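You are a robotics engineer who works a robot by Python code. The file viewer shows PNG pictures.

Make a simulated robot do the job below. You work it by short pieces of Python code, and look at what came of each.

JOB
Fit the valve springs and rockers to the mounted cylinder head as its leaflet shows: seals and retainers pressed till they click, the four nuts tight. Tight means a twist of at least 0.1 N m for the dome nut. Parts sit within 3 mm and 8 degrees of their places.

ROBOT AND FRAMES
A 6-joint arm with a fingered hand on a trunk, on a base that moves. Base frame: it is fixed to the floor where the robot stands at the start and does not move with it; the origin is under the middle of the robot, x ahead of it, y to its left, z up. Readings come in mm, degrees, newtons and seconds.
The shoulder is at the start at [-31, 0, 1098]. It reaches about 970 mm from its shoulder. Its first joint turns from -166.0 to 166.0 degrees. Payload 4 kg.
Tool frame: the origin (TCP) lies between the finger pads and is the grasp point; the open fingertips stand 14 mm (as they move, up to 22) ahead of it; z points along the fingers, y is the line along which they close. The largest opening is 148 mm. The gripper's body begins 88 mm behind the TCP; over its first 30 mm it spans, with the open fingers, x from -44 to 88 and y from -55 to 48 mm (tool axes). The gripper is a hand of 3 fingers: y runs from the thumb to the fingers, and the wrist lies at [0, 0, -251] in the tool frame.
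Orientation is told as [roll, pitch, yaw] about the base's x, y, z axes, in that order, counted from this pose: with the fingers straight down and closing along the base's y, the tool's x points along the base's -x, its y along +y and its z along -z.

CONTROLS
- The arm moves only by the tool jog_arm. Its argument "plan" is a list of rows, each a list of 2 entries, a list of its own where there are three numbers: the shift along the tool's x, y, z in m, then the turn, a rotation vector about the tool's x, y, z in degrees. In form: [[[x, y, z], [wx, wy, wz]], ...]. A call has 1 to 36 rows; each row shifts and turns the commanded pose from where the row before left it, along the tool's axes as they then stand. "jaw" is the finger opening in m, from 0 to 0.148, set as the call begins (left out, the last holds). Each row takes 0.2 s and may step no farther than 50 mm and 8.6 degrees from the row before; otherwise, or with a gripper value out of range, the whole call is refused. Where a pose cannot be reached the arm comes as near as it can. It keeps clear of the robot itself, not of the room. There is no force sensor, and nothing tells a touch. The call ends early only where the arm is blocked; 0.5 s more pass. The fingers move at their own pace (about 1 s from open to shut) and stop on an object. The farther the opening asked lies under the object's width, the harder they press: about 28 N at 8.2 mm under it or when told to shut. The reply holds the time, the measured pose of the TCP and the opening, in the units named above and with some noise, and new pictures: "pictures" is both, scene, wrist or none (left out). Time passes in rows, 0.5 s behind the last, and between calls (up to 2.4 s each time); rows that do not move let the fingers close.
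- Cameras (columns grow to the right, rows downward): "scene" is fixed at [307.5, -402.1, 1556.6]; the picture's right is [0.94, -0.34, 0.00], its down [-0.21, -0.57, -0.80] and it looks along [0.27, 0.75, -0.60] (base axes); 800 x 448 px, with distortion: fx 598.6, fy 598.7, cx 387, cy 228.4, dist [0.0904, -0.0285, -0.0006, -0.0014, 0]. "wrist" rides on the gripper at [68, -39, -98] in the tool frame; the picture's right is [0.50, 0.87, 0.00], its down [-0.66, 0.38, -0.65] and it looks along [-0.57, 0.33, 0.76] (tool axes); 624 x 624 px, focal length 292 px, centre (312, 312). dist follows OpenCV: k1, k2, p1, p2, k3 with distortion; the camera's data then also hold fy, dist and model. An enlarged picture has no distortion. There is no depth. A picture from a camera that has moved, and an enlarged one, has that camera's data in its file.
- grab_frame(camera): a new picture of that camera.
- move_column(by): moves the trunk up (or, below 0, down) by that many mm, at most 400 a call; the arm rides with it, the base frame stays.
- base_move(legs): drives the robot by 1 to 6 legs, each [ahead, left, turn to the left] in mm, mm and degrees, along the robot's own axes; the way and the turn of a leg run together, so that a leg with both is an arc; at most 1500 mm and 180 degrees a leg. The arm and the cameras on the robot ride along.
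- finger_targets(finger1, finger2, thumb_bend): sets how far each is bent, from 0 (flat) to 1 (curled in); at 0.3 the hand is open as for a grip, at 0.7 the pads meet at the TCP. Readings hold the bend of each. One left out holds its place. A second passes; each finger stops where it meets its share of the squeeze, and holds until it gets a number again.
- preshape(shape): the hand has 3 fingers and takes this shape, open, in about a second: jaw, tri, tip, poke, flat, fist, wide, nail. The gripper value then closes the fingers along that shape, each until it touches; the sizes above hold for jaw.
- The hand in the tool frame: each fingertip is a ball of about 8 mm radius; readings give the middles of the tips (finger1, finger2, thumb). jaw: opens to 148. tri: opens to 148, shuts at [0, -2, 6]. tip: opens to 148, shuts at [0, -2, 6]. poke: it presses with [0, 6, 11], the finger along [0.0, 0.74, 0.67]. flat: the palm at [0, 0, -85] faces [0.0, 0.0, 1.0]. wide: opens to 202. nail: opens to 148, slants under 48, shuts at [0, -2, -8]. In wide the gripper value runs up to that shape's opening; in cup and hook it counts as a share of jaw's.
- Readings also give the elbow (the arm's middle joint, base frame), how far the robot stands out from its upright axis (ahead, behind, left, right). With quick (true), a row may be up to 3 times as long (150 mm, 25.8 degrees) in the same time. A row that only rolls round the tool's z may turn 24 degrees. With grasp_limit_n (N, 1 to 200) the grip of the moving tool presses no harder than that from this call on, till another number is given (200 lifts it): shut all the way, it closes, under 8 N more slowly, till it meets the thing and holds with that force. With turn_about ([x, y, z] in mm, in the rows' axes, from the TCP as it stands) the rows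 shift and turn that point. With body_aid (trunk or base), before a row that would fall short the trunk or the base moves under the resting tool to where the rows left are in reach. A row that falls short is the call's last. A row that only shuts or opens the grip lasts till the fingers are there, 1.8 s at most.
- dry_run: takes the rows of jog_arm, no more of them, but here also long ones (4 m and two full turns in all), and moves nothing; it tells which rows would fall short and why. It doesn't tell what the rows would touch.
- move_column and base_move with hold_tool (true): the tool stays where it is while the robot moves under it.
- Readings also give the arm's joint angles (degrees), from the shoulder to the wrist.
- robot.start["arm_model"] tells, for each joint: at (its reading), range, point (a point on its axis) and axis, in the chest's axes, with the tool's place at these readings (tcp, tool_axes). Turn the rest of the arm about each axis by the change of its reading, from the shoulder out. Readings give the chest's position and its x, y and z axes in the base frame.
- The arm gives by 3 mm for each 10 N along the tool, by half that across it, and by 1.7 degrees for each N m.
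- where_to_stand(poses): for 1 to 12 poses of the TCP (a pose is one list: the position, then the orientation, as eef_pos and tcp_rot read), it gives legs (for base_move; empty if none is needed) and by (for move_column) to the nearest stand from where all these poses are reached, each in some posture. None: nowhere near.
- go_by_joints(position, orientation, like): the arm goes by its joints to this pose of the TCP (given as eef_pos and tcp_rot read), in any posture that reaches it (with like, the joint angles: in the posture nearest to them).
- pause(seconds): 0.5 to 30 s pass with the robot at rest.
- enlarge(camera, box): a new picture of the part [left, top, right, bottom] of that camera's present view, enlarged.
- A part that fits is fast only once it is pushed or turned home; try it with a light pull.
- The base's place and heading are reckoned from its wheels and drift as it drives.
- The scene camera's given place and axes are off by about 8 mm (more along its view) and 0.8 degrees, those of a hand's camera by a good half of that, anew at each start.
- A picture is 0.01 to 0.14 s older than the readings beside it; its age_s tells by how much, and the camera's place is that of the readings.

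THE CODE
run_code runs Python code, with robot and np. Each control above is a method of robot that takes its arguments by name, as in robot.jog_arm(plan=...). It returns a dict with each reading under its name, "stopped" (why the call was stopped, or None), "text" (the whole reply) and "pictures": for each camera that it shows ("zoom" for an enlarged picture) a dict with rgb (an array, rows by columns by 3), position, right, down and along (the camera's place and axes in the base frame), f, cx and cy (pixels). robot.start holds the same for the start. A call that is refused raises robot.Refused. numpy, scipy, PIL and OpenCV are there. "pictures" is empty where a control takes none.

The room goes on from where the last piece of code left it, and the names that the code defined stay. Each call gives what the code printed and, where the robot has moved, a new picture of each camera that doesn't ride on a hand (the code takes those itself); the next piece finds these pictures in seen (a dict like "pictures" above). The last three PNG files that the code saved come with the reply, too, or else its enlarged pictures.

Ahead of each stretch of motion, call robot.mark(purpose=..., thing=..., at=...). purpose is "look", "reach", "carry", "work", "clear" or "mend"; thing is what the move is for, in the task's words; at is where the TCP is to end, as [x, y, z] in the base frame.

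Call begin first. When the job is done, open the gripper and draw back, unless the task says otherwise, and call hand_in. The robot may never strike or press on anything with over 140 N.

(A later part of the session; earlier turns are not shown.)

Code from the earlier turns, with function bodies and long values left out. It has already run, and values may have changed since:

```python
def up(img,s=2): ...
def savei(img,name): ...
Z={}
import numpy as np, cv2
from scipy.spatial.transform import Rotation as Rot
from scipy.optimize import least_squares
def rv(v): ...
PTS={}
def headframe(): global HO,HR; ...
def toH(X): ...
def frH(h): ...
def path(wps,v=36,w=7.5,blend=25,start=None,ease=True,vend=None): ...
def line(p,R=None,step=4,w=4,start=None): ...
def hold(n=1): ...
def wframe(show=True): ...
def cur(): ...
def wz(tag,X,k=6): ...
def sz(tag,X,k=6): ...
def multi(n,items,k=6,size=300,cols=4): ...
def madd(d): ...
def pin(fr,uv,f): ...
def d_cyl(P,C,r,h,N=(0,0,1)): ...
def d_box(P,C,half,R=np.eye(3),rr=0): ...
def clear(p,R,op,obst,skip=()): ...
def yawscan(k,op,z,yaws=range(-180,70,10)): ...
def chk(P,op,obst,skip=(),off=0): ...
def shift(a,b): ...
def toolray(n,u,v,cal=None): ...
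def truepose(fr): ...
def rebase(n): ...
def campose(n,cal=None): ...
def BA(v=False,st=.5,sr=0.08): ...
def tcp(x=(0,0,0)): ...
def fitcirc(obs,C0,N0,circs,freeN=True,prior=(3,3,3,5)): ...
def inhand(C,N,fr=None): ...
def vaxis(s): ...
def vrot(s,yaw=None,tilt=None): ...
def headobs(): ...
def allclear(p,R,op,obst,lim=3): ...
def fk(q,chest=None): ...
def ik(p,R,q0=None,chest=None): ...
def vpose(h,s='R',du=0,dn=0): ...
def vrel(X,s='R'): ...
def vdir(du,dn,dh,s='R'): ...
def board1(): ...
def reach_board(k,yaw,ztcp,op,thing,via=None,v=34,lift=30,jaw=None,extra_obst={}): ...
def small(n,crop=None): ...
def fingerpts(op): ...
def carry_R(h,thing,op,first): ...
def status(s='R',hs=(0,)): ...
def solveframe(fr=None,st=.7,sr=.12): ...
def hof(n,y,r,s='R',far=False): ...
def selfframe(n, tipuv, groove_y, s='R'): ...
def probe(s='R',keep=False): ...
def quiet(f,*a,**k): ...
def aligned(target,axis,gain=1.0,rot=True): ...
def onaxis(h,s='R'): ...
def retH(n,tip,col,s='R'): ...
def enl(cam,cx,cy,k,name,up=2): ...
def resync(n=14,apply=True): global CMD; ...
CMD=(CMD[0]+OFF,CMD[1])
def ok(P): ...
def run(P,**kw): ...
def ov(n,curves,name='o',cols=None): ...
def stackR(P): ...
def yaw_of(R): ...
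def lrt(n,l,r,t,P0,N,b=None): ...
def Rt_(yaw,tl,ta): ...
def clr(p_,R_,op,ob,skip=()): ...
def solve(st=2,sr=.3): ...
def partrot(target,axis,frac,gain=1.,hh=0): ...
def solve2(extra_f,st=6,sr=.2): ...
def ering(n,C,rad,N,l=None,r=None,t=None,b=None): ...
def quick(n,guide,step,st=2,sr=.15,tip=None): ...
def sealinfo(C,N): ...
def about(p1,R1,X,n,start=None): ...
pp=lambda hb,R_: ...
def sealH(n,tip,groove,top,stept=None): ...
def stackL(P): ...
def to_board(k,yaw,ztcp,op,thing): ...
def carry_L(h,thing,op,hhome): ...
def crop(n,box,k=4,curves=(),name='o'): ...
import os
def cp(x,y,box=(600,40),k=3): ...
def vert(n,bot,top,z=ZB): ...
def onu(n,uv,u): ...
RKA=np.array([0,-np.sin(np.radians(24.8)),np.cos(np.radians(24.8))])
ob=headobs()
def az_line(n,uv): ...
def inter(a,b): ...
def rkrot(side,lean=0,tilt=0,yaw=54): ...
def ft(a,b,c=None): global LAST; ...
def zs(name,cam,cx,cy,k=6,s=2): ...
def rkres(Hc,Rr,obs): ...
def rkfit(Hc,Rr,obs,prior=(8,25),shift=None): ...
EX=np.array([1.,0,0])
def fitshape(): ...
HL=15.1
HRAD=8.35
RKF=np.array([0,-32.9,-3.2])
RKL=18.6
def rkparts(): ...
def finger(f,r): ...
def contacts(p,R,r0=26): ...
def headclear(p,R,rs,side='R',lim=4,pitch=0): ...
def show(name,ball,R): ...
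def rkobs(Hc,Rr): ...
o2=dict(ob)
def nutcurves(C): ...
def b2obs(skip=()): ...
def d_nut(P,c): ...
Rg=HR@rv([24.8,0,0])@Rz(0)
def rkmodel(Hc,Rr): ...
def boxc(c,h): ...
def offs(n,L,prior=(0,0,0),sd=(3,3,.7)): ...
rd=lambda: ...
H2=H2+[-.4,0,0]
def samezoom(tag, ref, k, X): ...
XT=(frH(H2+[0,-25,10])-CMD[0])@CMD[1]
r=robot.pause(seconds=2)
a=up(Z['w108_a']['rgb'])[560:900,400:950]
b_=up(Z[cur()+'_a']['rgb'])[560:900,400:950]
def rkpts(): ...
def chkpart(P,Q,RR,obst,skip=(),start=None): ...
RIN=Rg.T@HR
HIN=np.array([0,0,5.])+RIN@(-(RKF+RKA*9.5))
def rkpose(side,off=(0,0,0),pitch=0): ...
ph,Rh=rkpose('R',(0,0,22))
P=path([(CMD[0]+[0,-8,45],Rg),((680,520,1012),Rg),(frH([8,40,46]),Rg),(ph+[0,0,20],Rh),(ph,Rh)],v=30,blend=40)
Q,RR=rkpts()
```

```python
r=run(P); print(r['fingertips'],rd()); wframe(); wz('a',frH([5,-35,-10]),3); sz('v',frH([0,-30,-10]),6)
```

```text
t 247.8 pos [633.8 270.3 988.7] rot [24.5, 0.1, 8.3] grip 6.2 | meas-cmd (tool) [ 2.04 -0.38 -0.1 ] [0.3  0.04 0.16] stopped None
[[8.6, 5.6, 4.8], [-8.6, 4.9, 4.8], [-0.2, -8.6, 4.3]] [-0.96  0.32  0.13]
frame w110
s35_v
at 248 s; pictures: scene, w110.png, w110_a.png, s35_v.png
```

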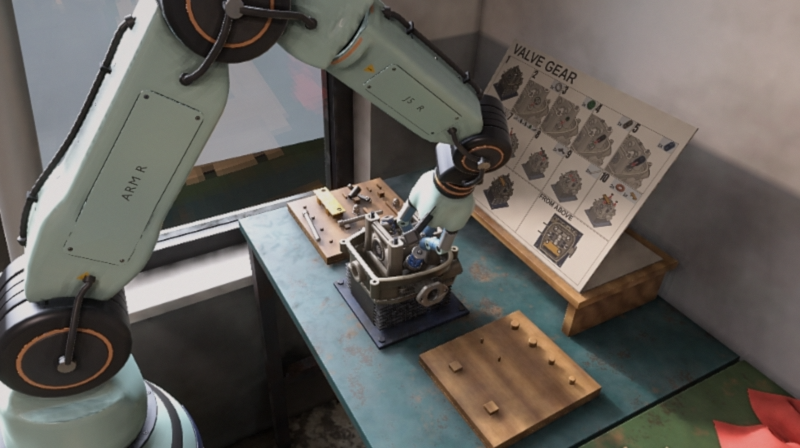

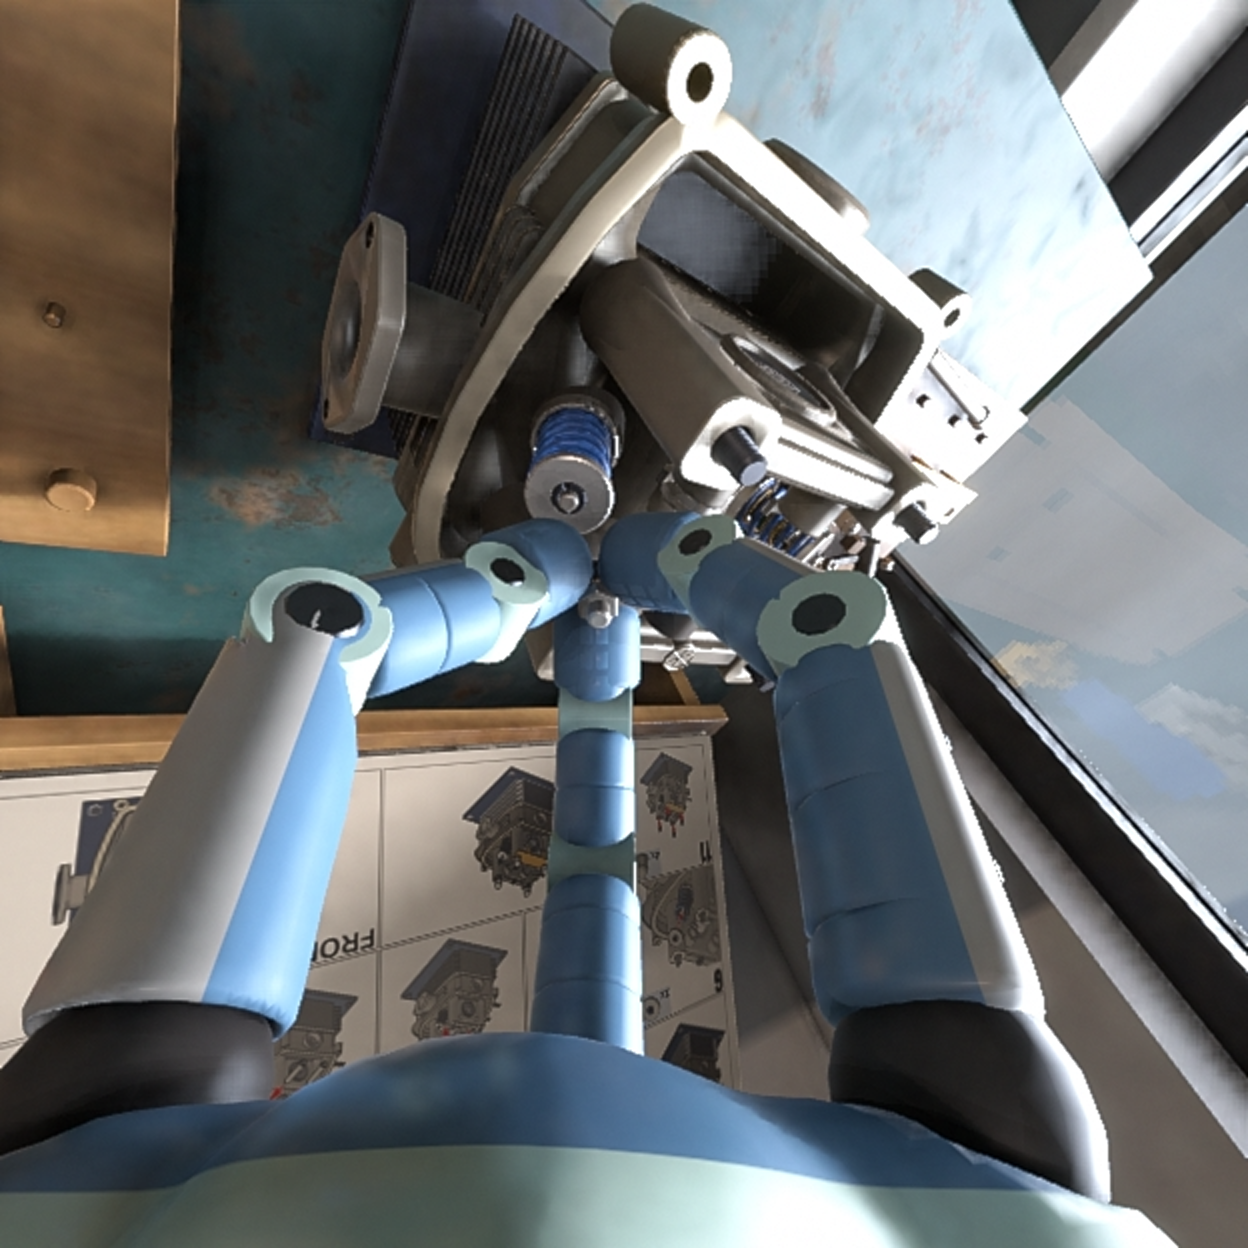

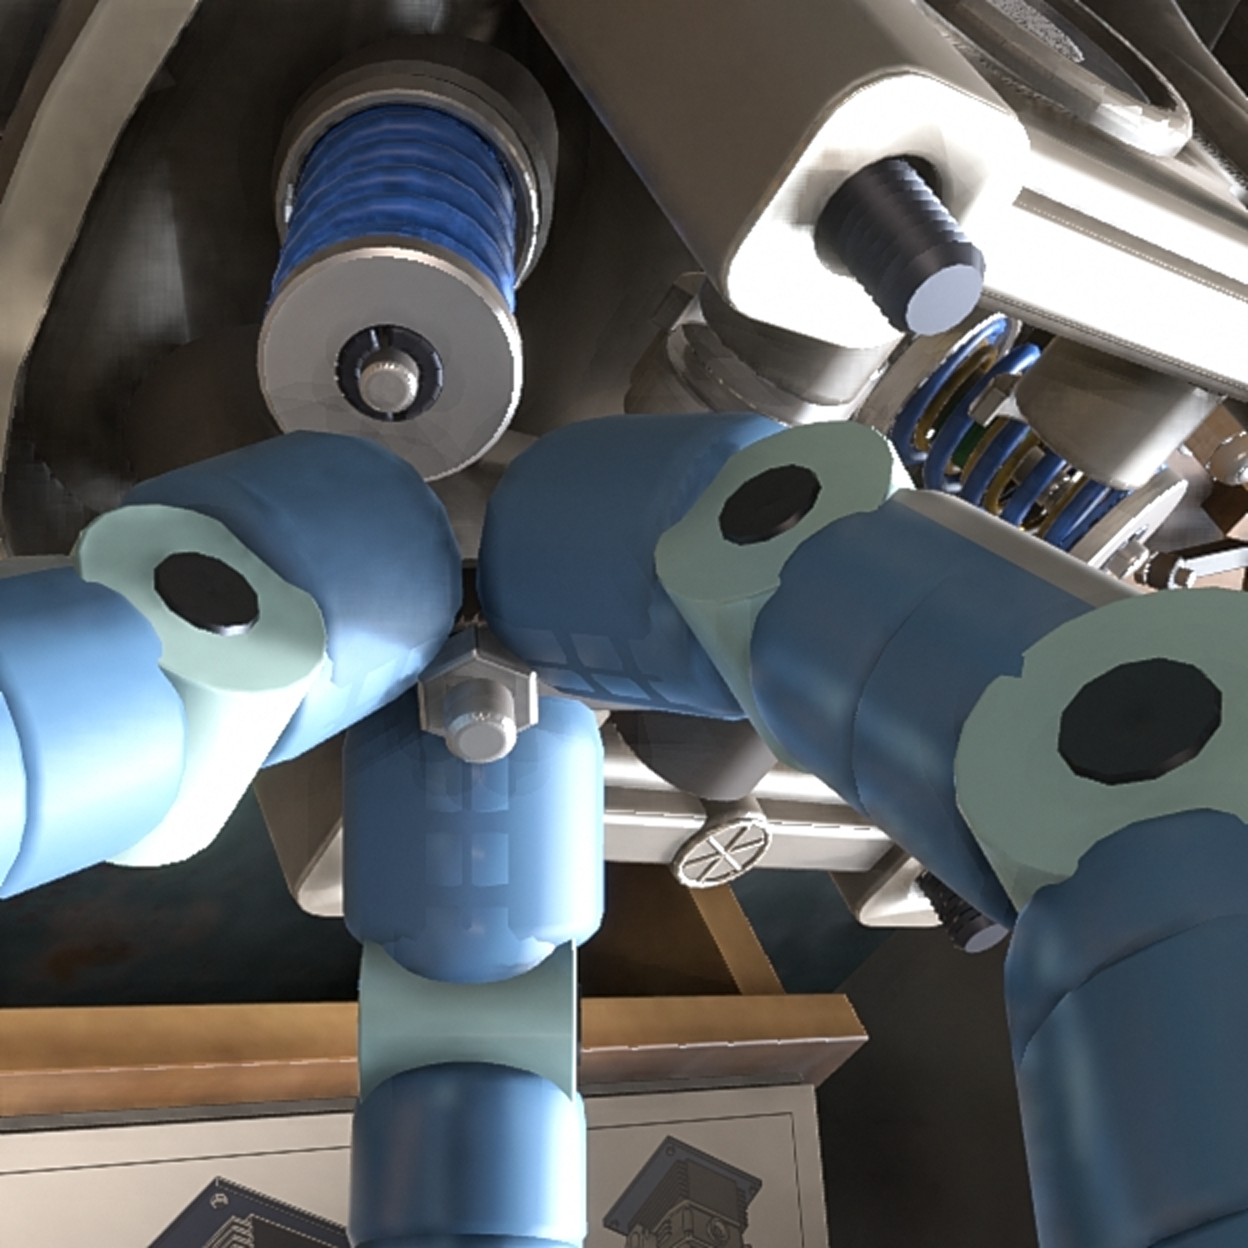

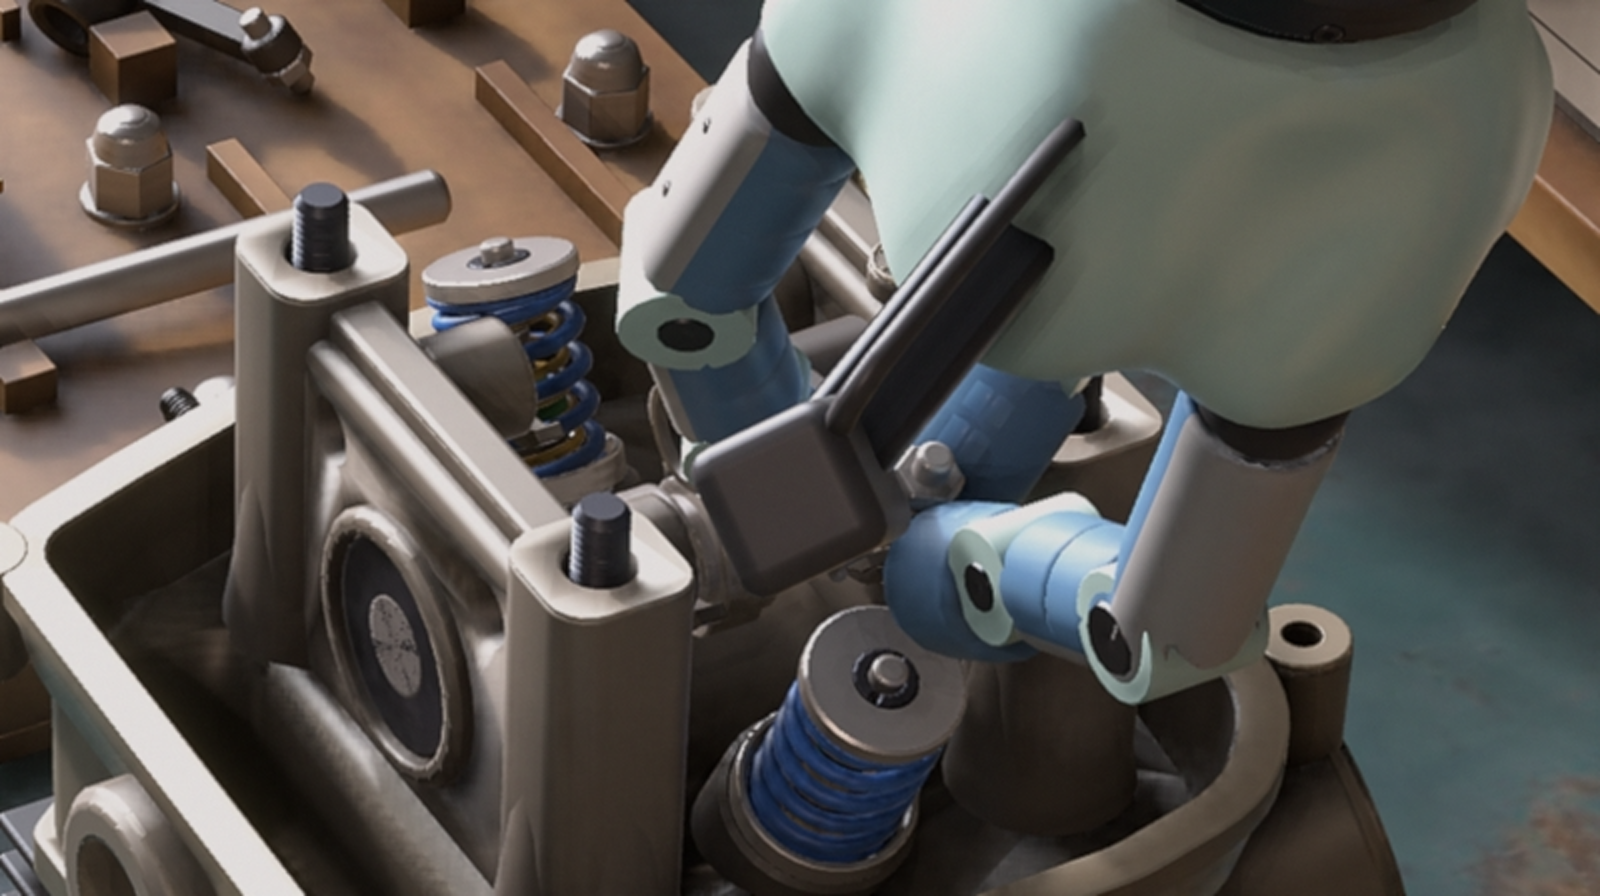

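```python
multi('wrist',[(k,PTS[k]) for k in ['studNR','studNL','studFL','earNR','earNL','star','stemR']])
crop('s35_v',(600,280,1000,540),4,rkmodel(CMD[0]+CMD[1]@HIN,CMD[1]@RIN),'o2')
```

```text
at 248 s; pictures: multi.png, o2.png
```

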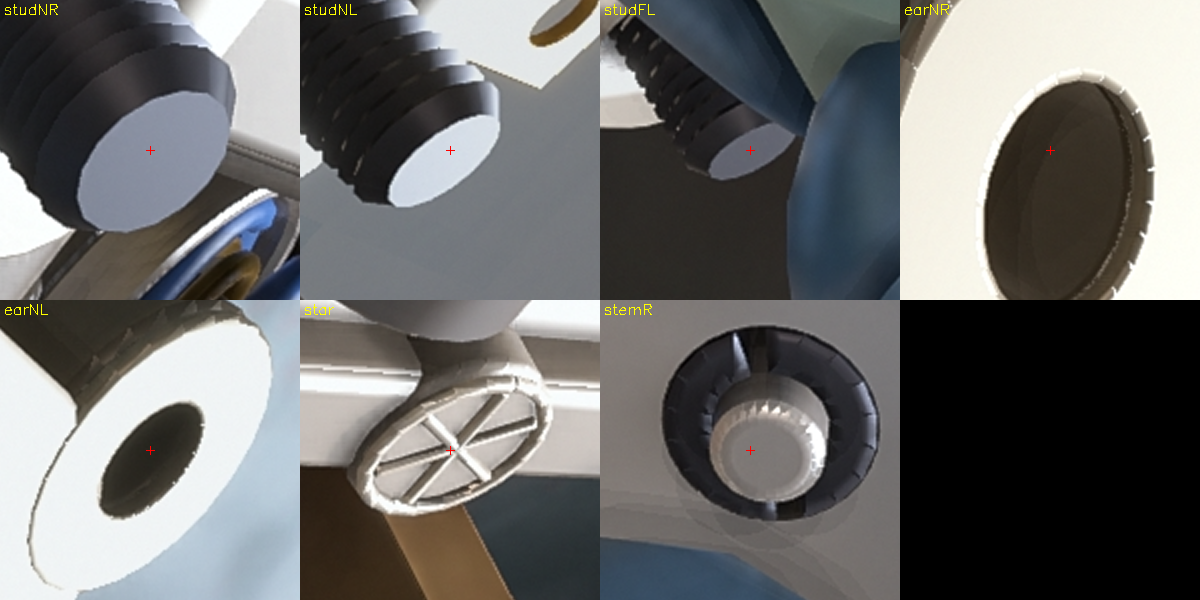

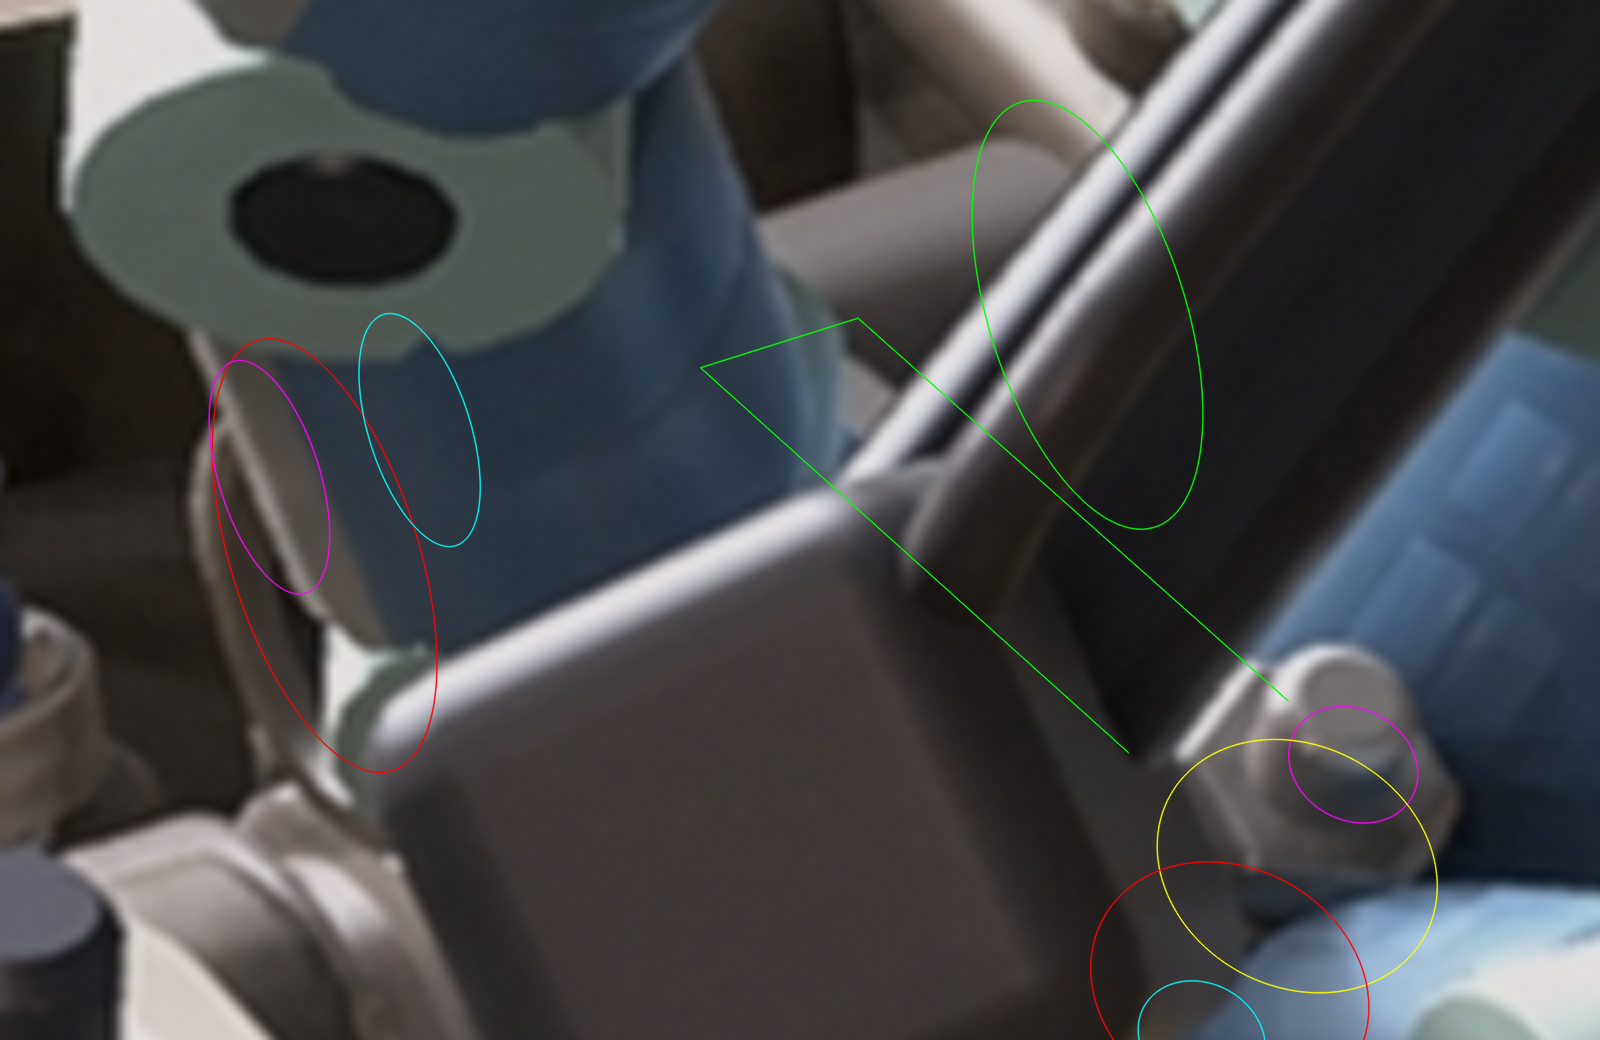

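```python
madd({'studNR':(153,162),'studNL':(444,160),'studFL':(751,151),'earNR':(1066,188),'earNL':(152,460),'star':(457,447),'stemR':(767,458)}); solve()
pt,Rt=truepose(cur()); print('true-cmd (head frame)',(pt-CMD[0])@HR,np.degrees(Rot.from_matrix(Rt@CMD[1].T).as_rotvec())@HR)
wz('b',tcp(np.array([-3,16,12.])),6)
```

```text
w110 [-0.04 -0.19 -0.02 -0.72 -1.2   0.51] res px [ 2.  2.  3. -2.  1. -3. -2. -2. -0.  5. -1. -0. -1.  0.]
true-cmd (head frame) [-0.63 -1.19  0.64] [-0.07 -0.18 -0.02]
at 248 s; pictures: w110_b.png
```

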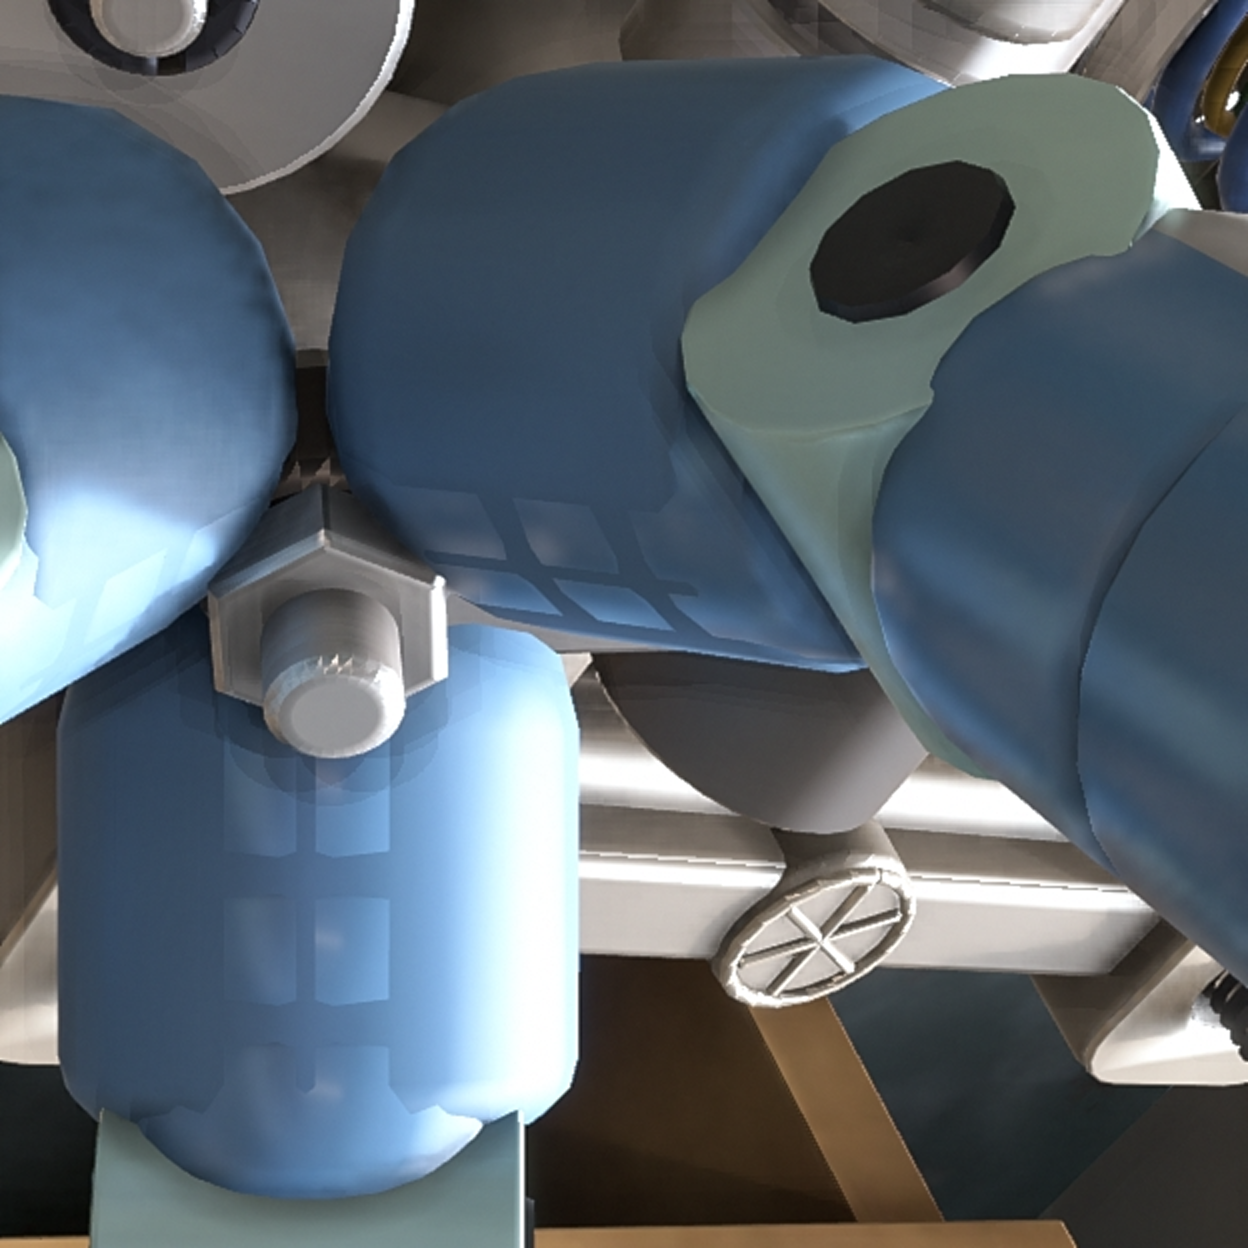

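```python
n=cur()+'_b'; sn='s35_v'; c4=lambda x,y:cp(x,y,(600,280),4)
TOP=RKF+RKA*RKL; NUT=RKF+RKA*14.7
obs=[(n,'pt',(332,714),TOP),(n,'pt',(329,636),NUT),(n,'circ',(597,665),[HL-.6,0,0],EX,HRAD),(n,'circ',(640,735),[HL-.6,0,0],EX,HRAD),(n,'circ',(720,800),[HL-.6,0,0],EX,HRAD),(n,'circ',(820,833),[HL-.6,0,0],EX,HRAD),
 (n,'sil',(890,797)),(n,'sil',(922,762)),
 (sn,'pt',c4(1345,700),TOP),(sn,'circ',c4(192,500),[-HL,0,0],EX,HRAD-.6),(sn,'circ',c4(222,660),[-HL,0,0],EX,HRAD-.6),(sn,'circ',c4(268,785),[-HL,0,0],EX,HRAD-.6),(sn,'sil',c4(770,212)),(sn,'sil',c4(980,145)),(sn,'circ',c4(1060,158),[HL-.6,0,0],EX,HRAD)]
Hh,Rr=rkfit(pt+Rt@HIN,Rt@RIN,obs,prior=(3,8),shift='s')
print('hub',toH(Hh),'rot (head)',np.degrees(Rot.from_matrix(HR.T@Rr).as_rotvec()),'foot',toH(Hh+Rr@RKF),'boss in hand',(Hh+Rr@(RKF+RKA*9.5)-pt)@Rt)
ov(n,rkmodel(Hh,Rr)); crop(sn,(600,280,1000,540),4,rkmodel(Hh,Rr),'o2')
print('bosses',toH(PTS['bossR']),toH(PTS['bossL']))
```

```text
res [ 0.1  0.  -0.9  0.8 -0.1 -0.8 -0.4 -0.2 -0.2  0.  -2.3  0.8 -0.5 -0.4 -3.1 -0.1  0.1 -1.6] sd [0.65 1.06 0.79 0.26 0.96 0.39] shift [-0.1 -0.1  0.4]
hub [ -1.81 -25.23  -5.19] rot (head) [-5.49  0.36  0.33] foot [ -1.63 -58.28  -5.23] boss in hand [0.94 0.6  2.88]
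bosses [ 15.23 -23.47 -26.72] [ 15.08  22.56 -26.73]
at 248 s; pictures: o.png, o2.png
```

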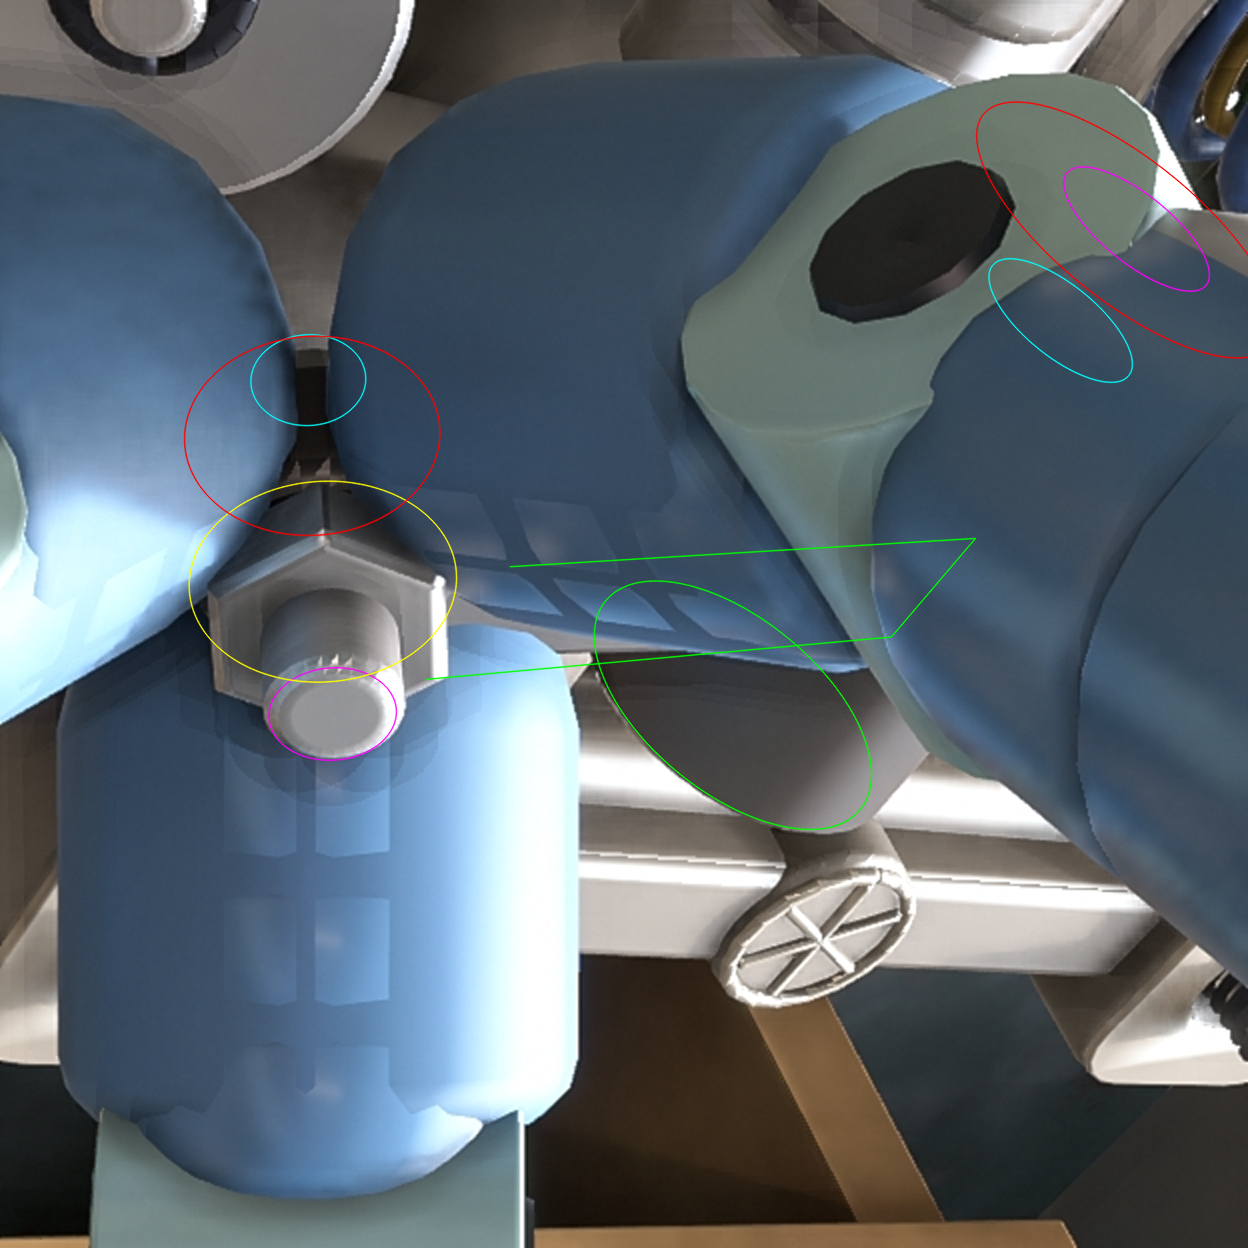

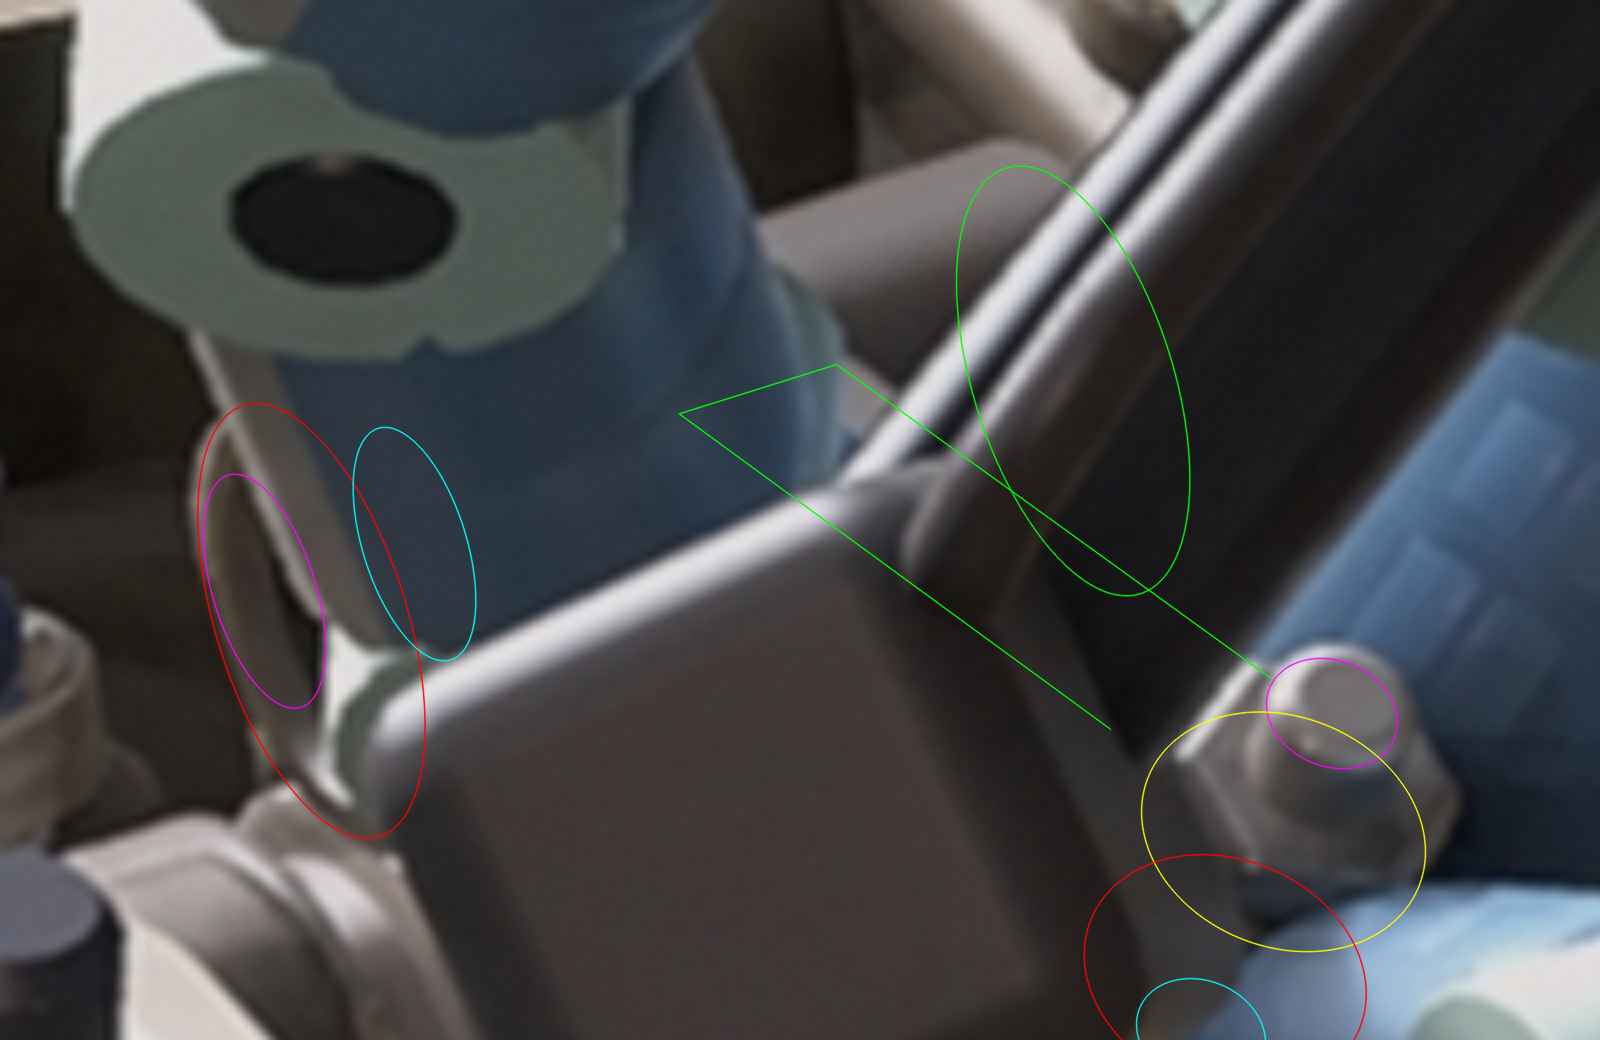

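```python
def rkfit(Hc,Rr,obs,prior=(8,25),shift=None,grip=None):
    def f(x):
        H=Hc+x[:3]; R=rv(x[3:6])@Rr
        a=[o for o in obs if not(shift and o[0].startswith(shift))]; b=[o for o in obs if shift and o[0].startswith(shift)]
        g=[] if grip is None else ((H+R@grip[0]-grip[1])@grip[2]-grip[3])/grip[4]
        return np.r_[rkres(H,R,a)/2.5,rkres(H+x[6:9],R,b)/1.5 if b else [],g,x[:3]/prior[0],x[3:6]/prior[1],x[6:9]/.7]
    s=least_squares(f,np.zeros(9)); sd=np.sqrt(np.diag(np.linalg.inv(s.jac.T@s.jac)))
    print('res',s.fun[:-9].round(1),'sd',sd[:6].round(2),'shift',s.x[6:].round(1)); return Hc+s.x[:3],rv(s.x[3:6])@Rr
Hh,Rr=rkfit(pt+Rt@HIN,Rt@RIN,obs,prior=(3,8),shift='s',grip=(RKF+RKA*9.5,pt,Rt,np.array([0,1.,4.7]),np.array([.3,.4,.6])))
print('hub',toH(Hh),'rot (head)',np.degrees(Rot.from_matrix(HR.T@Rr).as_rotvec()),'foot',toH(Hh+Rr@RKF),'boss in hand',(Hh+Rr@(RKF+RKA*9.5)-pt)@Rt)
HIN=(Hh-pt)@Rt; RIN=Rt.T@Rr; ERR=pt-CMD[0]
for pitch in (5.5,3,0):
    p,R=rkpose('R',(0,-.2,-.2),pitch); print(pitch,allclear(p,R,4,ob,5),allclear(p,R,14,ob,5),'foot',toH(p+R@(HIN+RIN@RKF)).round(1))
print(toH(PTS['stemR']))
```

```text
res [ 0.1 -0.2 -0.8  1.1 -0.3 -0.7 -0.4 -0.3 -0.1  0.3 -2.1  1.3 -0.6 -0.4 -3.2 -0.3 -0.3 -1.7 -0.1  0.3 -0.9] sd [0.18 0.3  0.24 0.17 0.91 0.3 ] shift [-0.3 -0.1  0.3]
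hub [ -0.95 -24.2   -6.01] rot (head) [-5.29  0.13  0.55] foot [ -0.64 -57.25  -6.17] boss in hand [-0.03  1.11  4.17]
5.5 ['towerFR:f1.0 3.5', 'studFR:f1.1 4.6', 'towerNR:f0.0 3.1', 'studNR:f0.1 4.0', 'stackR:f0.0 3.2'] ['towerFR:f1.0 1.3', 'studFR:f1.1 1.5', 'towerNR:f0.0 0.9', 'studNR:f0.1 0.9', 'stackR:f2.0 3.7'] foot [ -0.  -56.3 -26.7]
3 ['towerFR:f1.0 3.1', 'towerNR:f0.0 2.7', 'studNR:f0.1 4.7', 'stackR:f2.0 1.6'] ['towerFR:f1.0 0.9', 'studFR:f1.1 2.3', 'towerNR:f0.0 0.5', 'studNR:f0.1 1.7', 'stackR:f2.0 2.0'] foot [  0.  -56.2 -28.2]
0 ['towerFR:f1.0 2.7', 'towerNR:f0.0 2.3', 'stackR:f2.0 -0.6'] ['towerFR:f1.0 0.5', 'studFR:f1.1 3.5', 'towerNR:f0.0 0.1', 'studNR:f0.1 2.9', 'stackR:f2.0 0.2'] foot [ -0.  -56.1 -29.9]
[  0.19 -55.38 -30.44]
at 248 s; pictures: none, as the robot has not moved
```

```python
def hubto(h):  # command that brings the held hub to h (head frame), with the last measured error
    return frH(h)-CMD[1]@HIN-ERR if False else CMD[0]+frH(h)-(CMD[0]+ERR+RT_@HIN)
RT_=Rt
r=run(line(hubto([0.1,-23.3,-9.3]),CMD[1],step=2.5)); wframe(False)
multi('wrist',[(k,PTS[k]) for k in ['studNR','studNL','studFL','earNL','star','stemR']]); wz('b',tcp(np.array([-3,16,12.])),6)
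```

```text
t 248.5 pos [635.7 271.5 985.7] rot [24.5, 0.1, 8.3] grip 6.1 | meas-cmd (tool) [ 1.04 -0.25 -0.35] [0.3  0.04 0.16] stopped None
frame w111
at 249 s; pictures: scene, multi.png, w111_b.png
```

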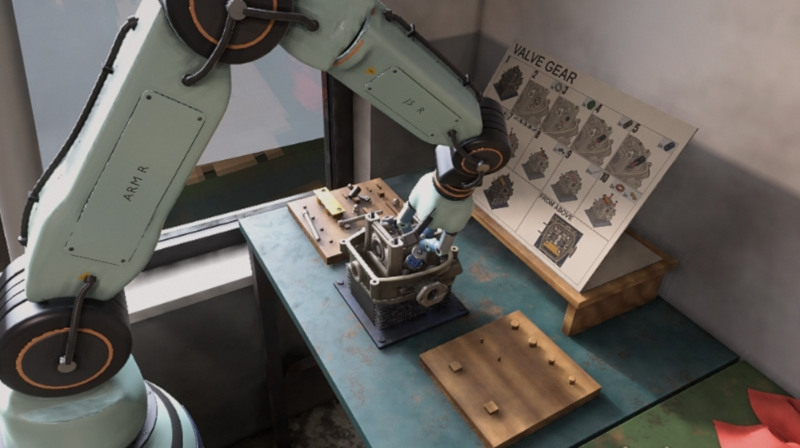

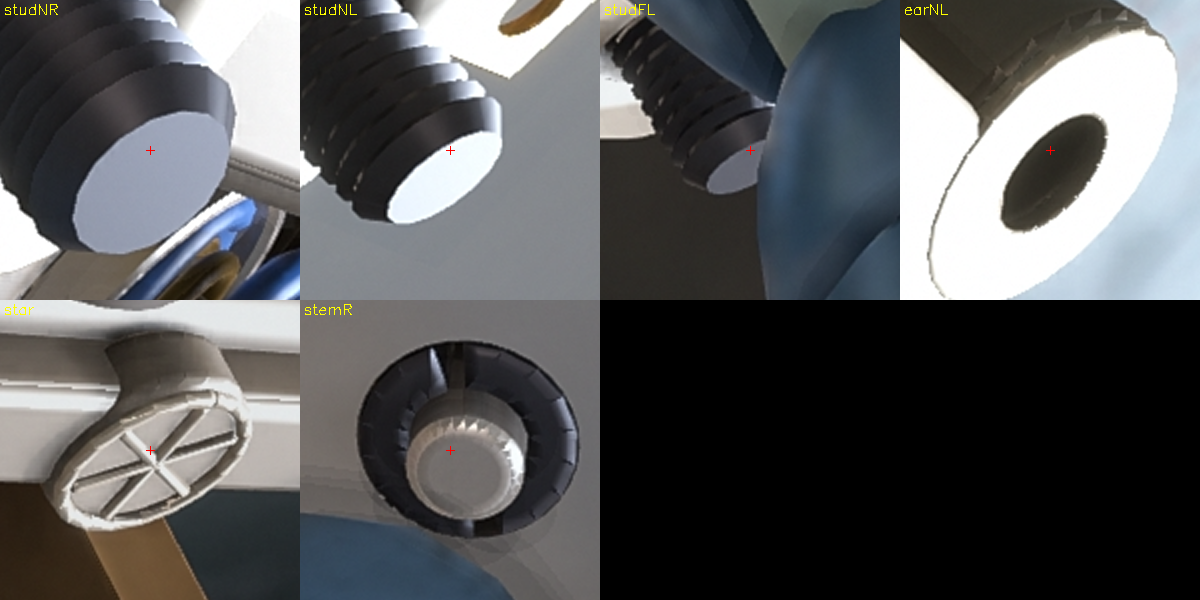

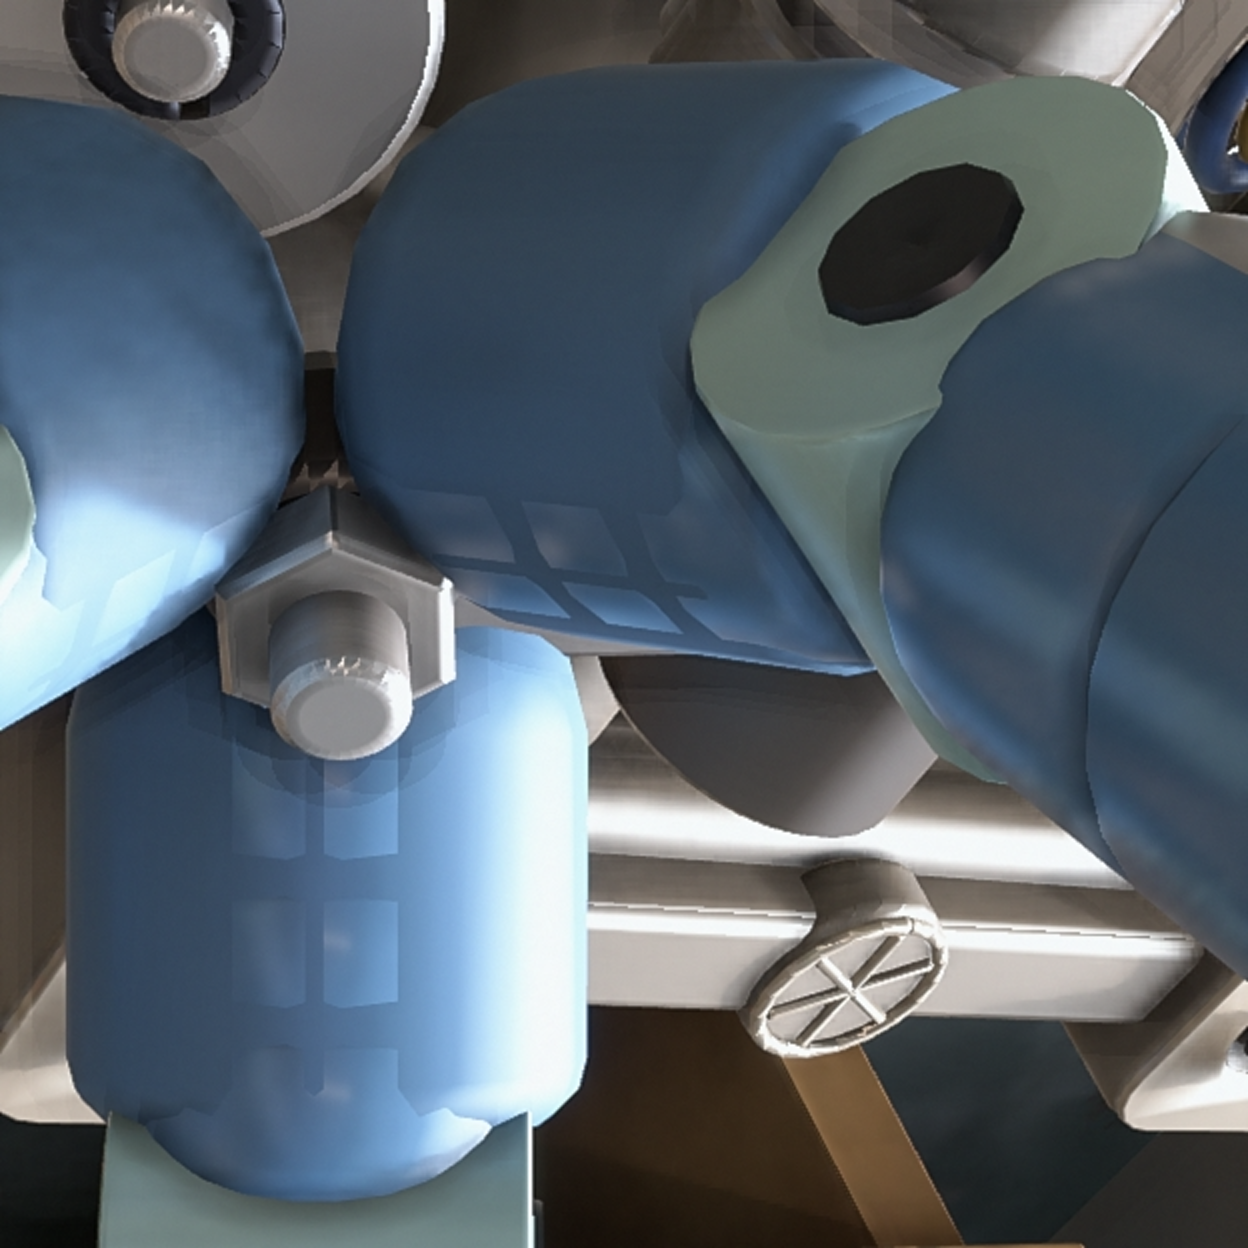

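```python
def upd():
    global pt,Rt,ERR,RT_
    solve(); pt,Rt=truepose(cur()); ERR=pt-CMD[0]; RT_=Rt; print('true-cmd (head frame)',(ERR@HR).round(2),'hub',toH(pt+Rt@HIN).round(2))
madd({'studNR':(152,183),'studNL':(444,177),'studFL':(748,165),'earNL':(1054,173),'star':(157,464),'stemR':(464,476)}); upd()
```

```text
w111 [-0.07 -0.18 -0.03 -1.18 -0.94 -0.21] res px [ 1.  2.  4. -3.  3. -2. -3. -1. -1.  4. -3. -0.]
true-cmd (head frame) [-1.05 -0.93 -0.12] hub [ -0.31 -23.04 -10.09]
at 249 s; pictures: none, as the robot has not moved
```

```python
def cmp2(a,b,box=(180,330,980,860)):
    l,t,r_,bb=box; A_=up(Z[a]['rgb']); B2=up(Z[b]['rgb'])
    g=lambda im:cv2.cvtColor(np.ascontiguousarray(im).astype(np.uint8),cv2.COLOR_RGB2GRAY).astype(np.float32)
    # align on a finger's joint, which rides with the hand
    tpl=g(A_)[140:340,790:1050]; m=cv2.matchTemplate(g(B2),tpl,cv2.TM_CCOEFF_NORMED); _,_,_,loc=cv2.minMaxLoc(m); dx,dy=loc[0]-790,loc[1]-140
    e=cv2.Canny(cv2.GaussianBlur(g(A_),(0,0),1.5).astype(np.uint8),12,30)[t:bb,l:r_]; c=B2[t+dy:bb+dy,l+dx:r_+dx].copy(); c[e>0]=(255,0,0)
    savei(cv2.resize(c,None,fx=1.6,fy=1.6,interpolation=cv2.INTER_CUBIC),'o.png'); print('shift',dx,dy)
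r=run(line(hubto([0.1,-23.2,-14.2]),CMD[1],step=2)); print(rd(),r['fingertips']); wframe(False); wz('b',tcp(np.array([-3,16,12.])),6); os.remove(cur()+'_b.png'); cmp2('w111_b',cur()+'_b')
```

```text
t 249.4 pos [635.7 271.1 981.8] rot [24.5, 0.1, 8.3] grip 6.1 | meas-cmd (tool) [ 1.51 -0.37 -0.65] [0.3  0.04 0.16] stopped None
[-0.4   0.17  0.63] [[8.6, 5.6, 4.8], [-8.6, 4.9, 4.8], [-0.2, -8.6, 4.3]]
frame w112
shift 0 0
at 249 s; pictures: scene, o.png
```

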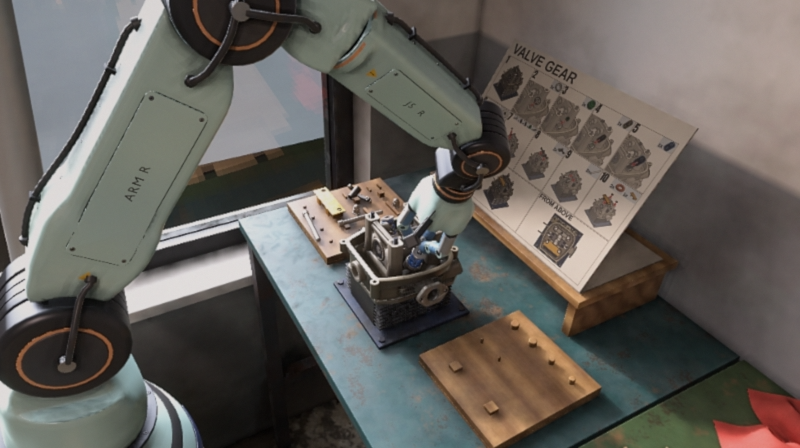

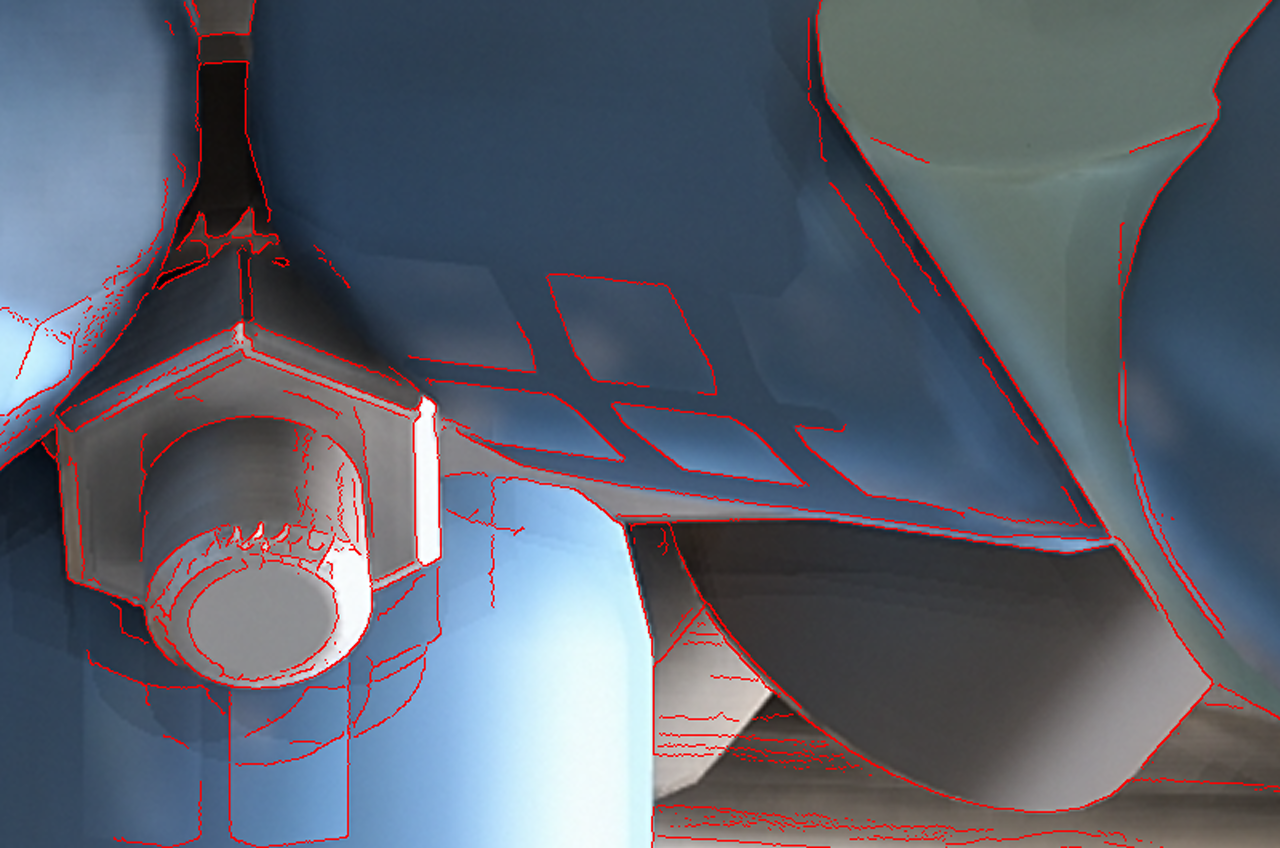

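```python
r=run(line(hubto([0.1,-23.2,-24.5]),CMD[1],step=3)); print(rd(),r['fingertips']); wframe(False); wz('b',tcp(np.array([-3,16,12.])),6); os.remove(cur()+'_b.png'); cmp2('w111_b',cur()+'_b')
multi('wrist',[(k,PTS[k]) for k in ['studNR','studNL','earNR','earNL','star','studFR']]); sz('v',frH([0,-30,-20]),6)
```

```text
t 250.7 pos [635.9 270.1 970.7] rot [24.5, 0.1, 8.3] grip 6.1 | meas-cmd (tool) [ 1.46 -1.63 -0.35] [0.3  0.04 0.16] stopped None
[-0.2  -0.83 -0.17] [[8.6, 5.6, 4.8], [-8.6, 4.9, 4.8], [-0.2, -8.6, 4.3]]
frame w113
shift 1 1
s36_v
at 251 s; pictures: scene, o.png, multi.png, s36_v.png
```

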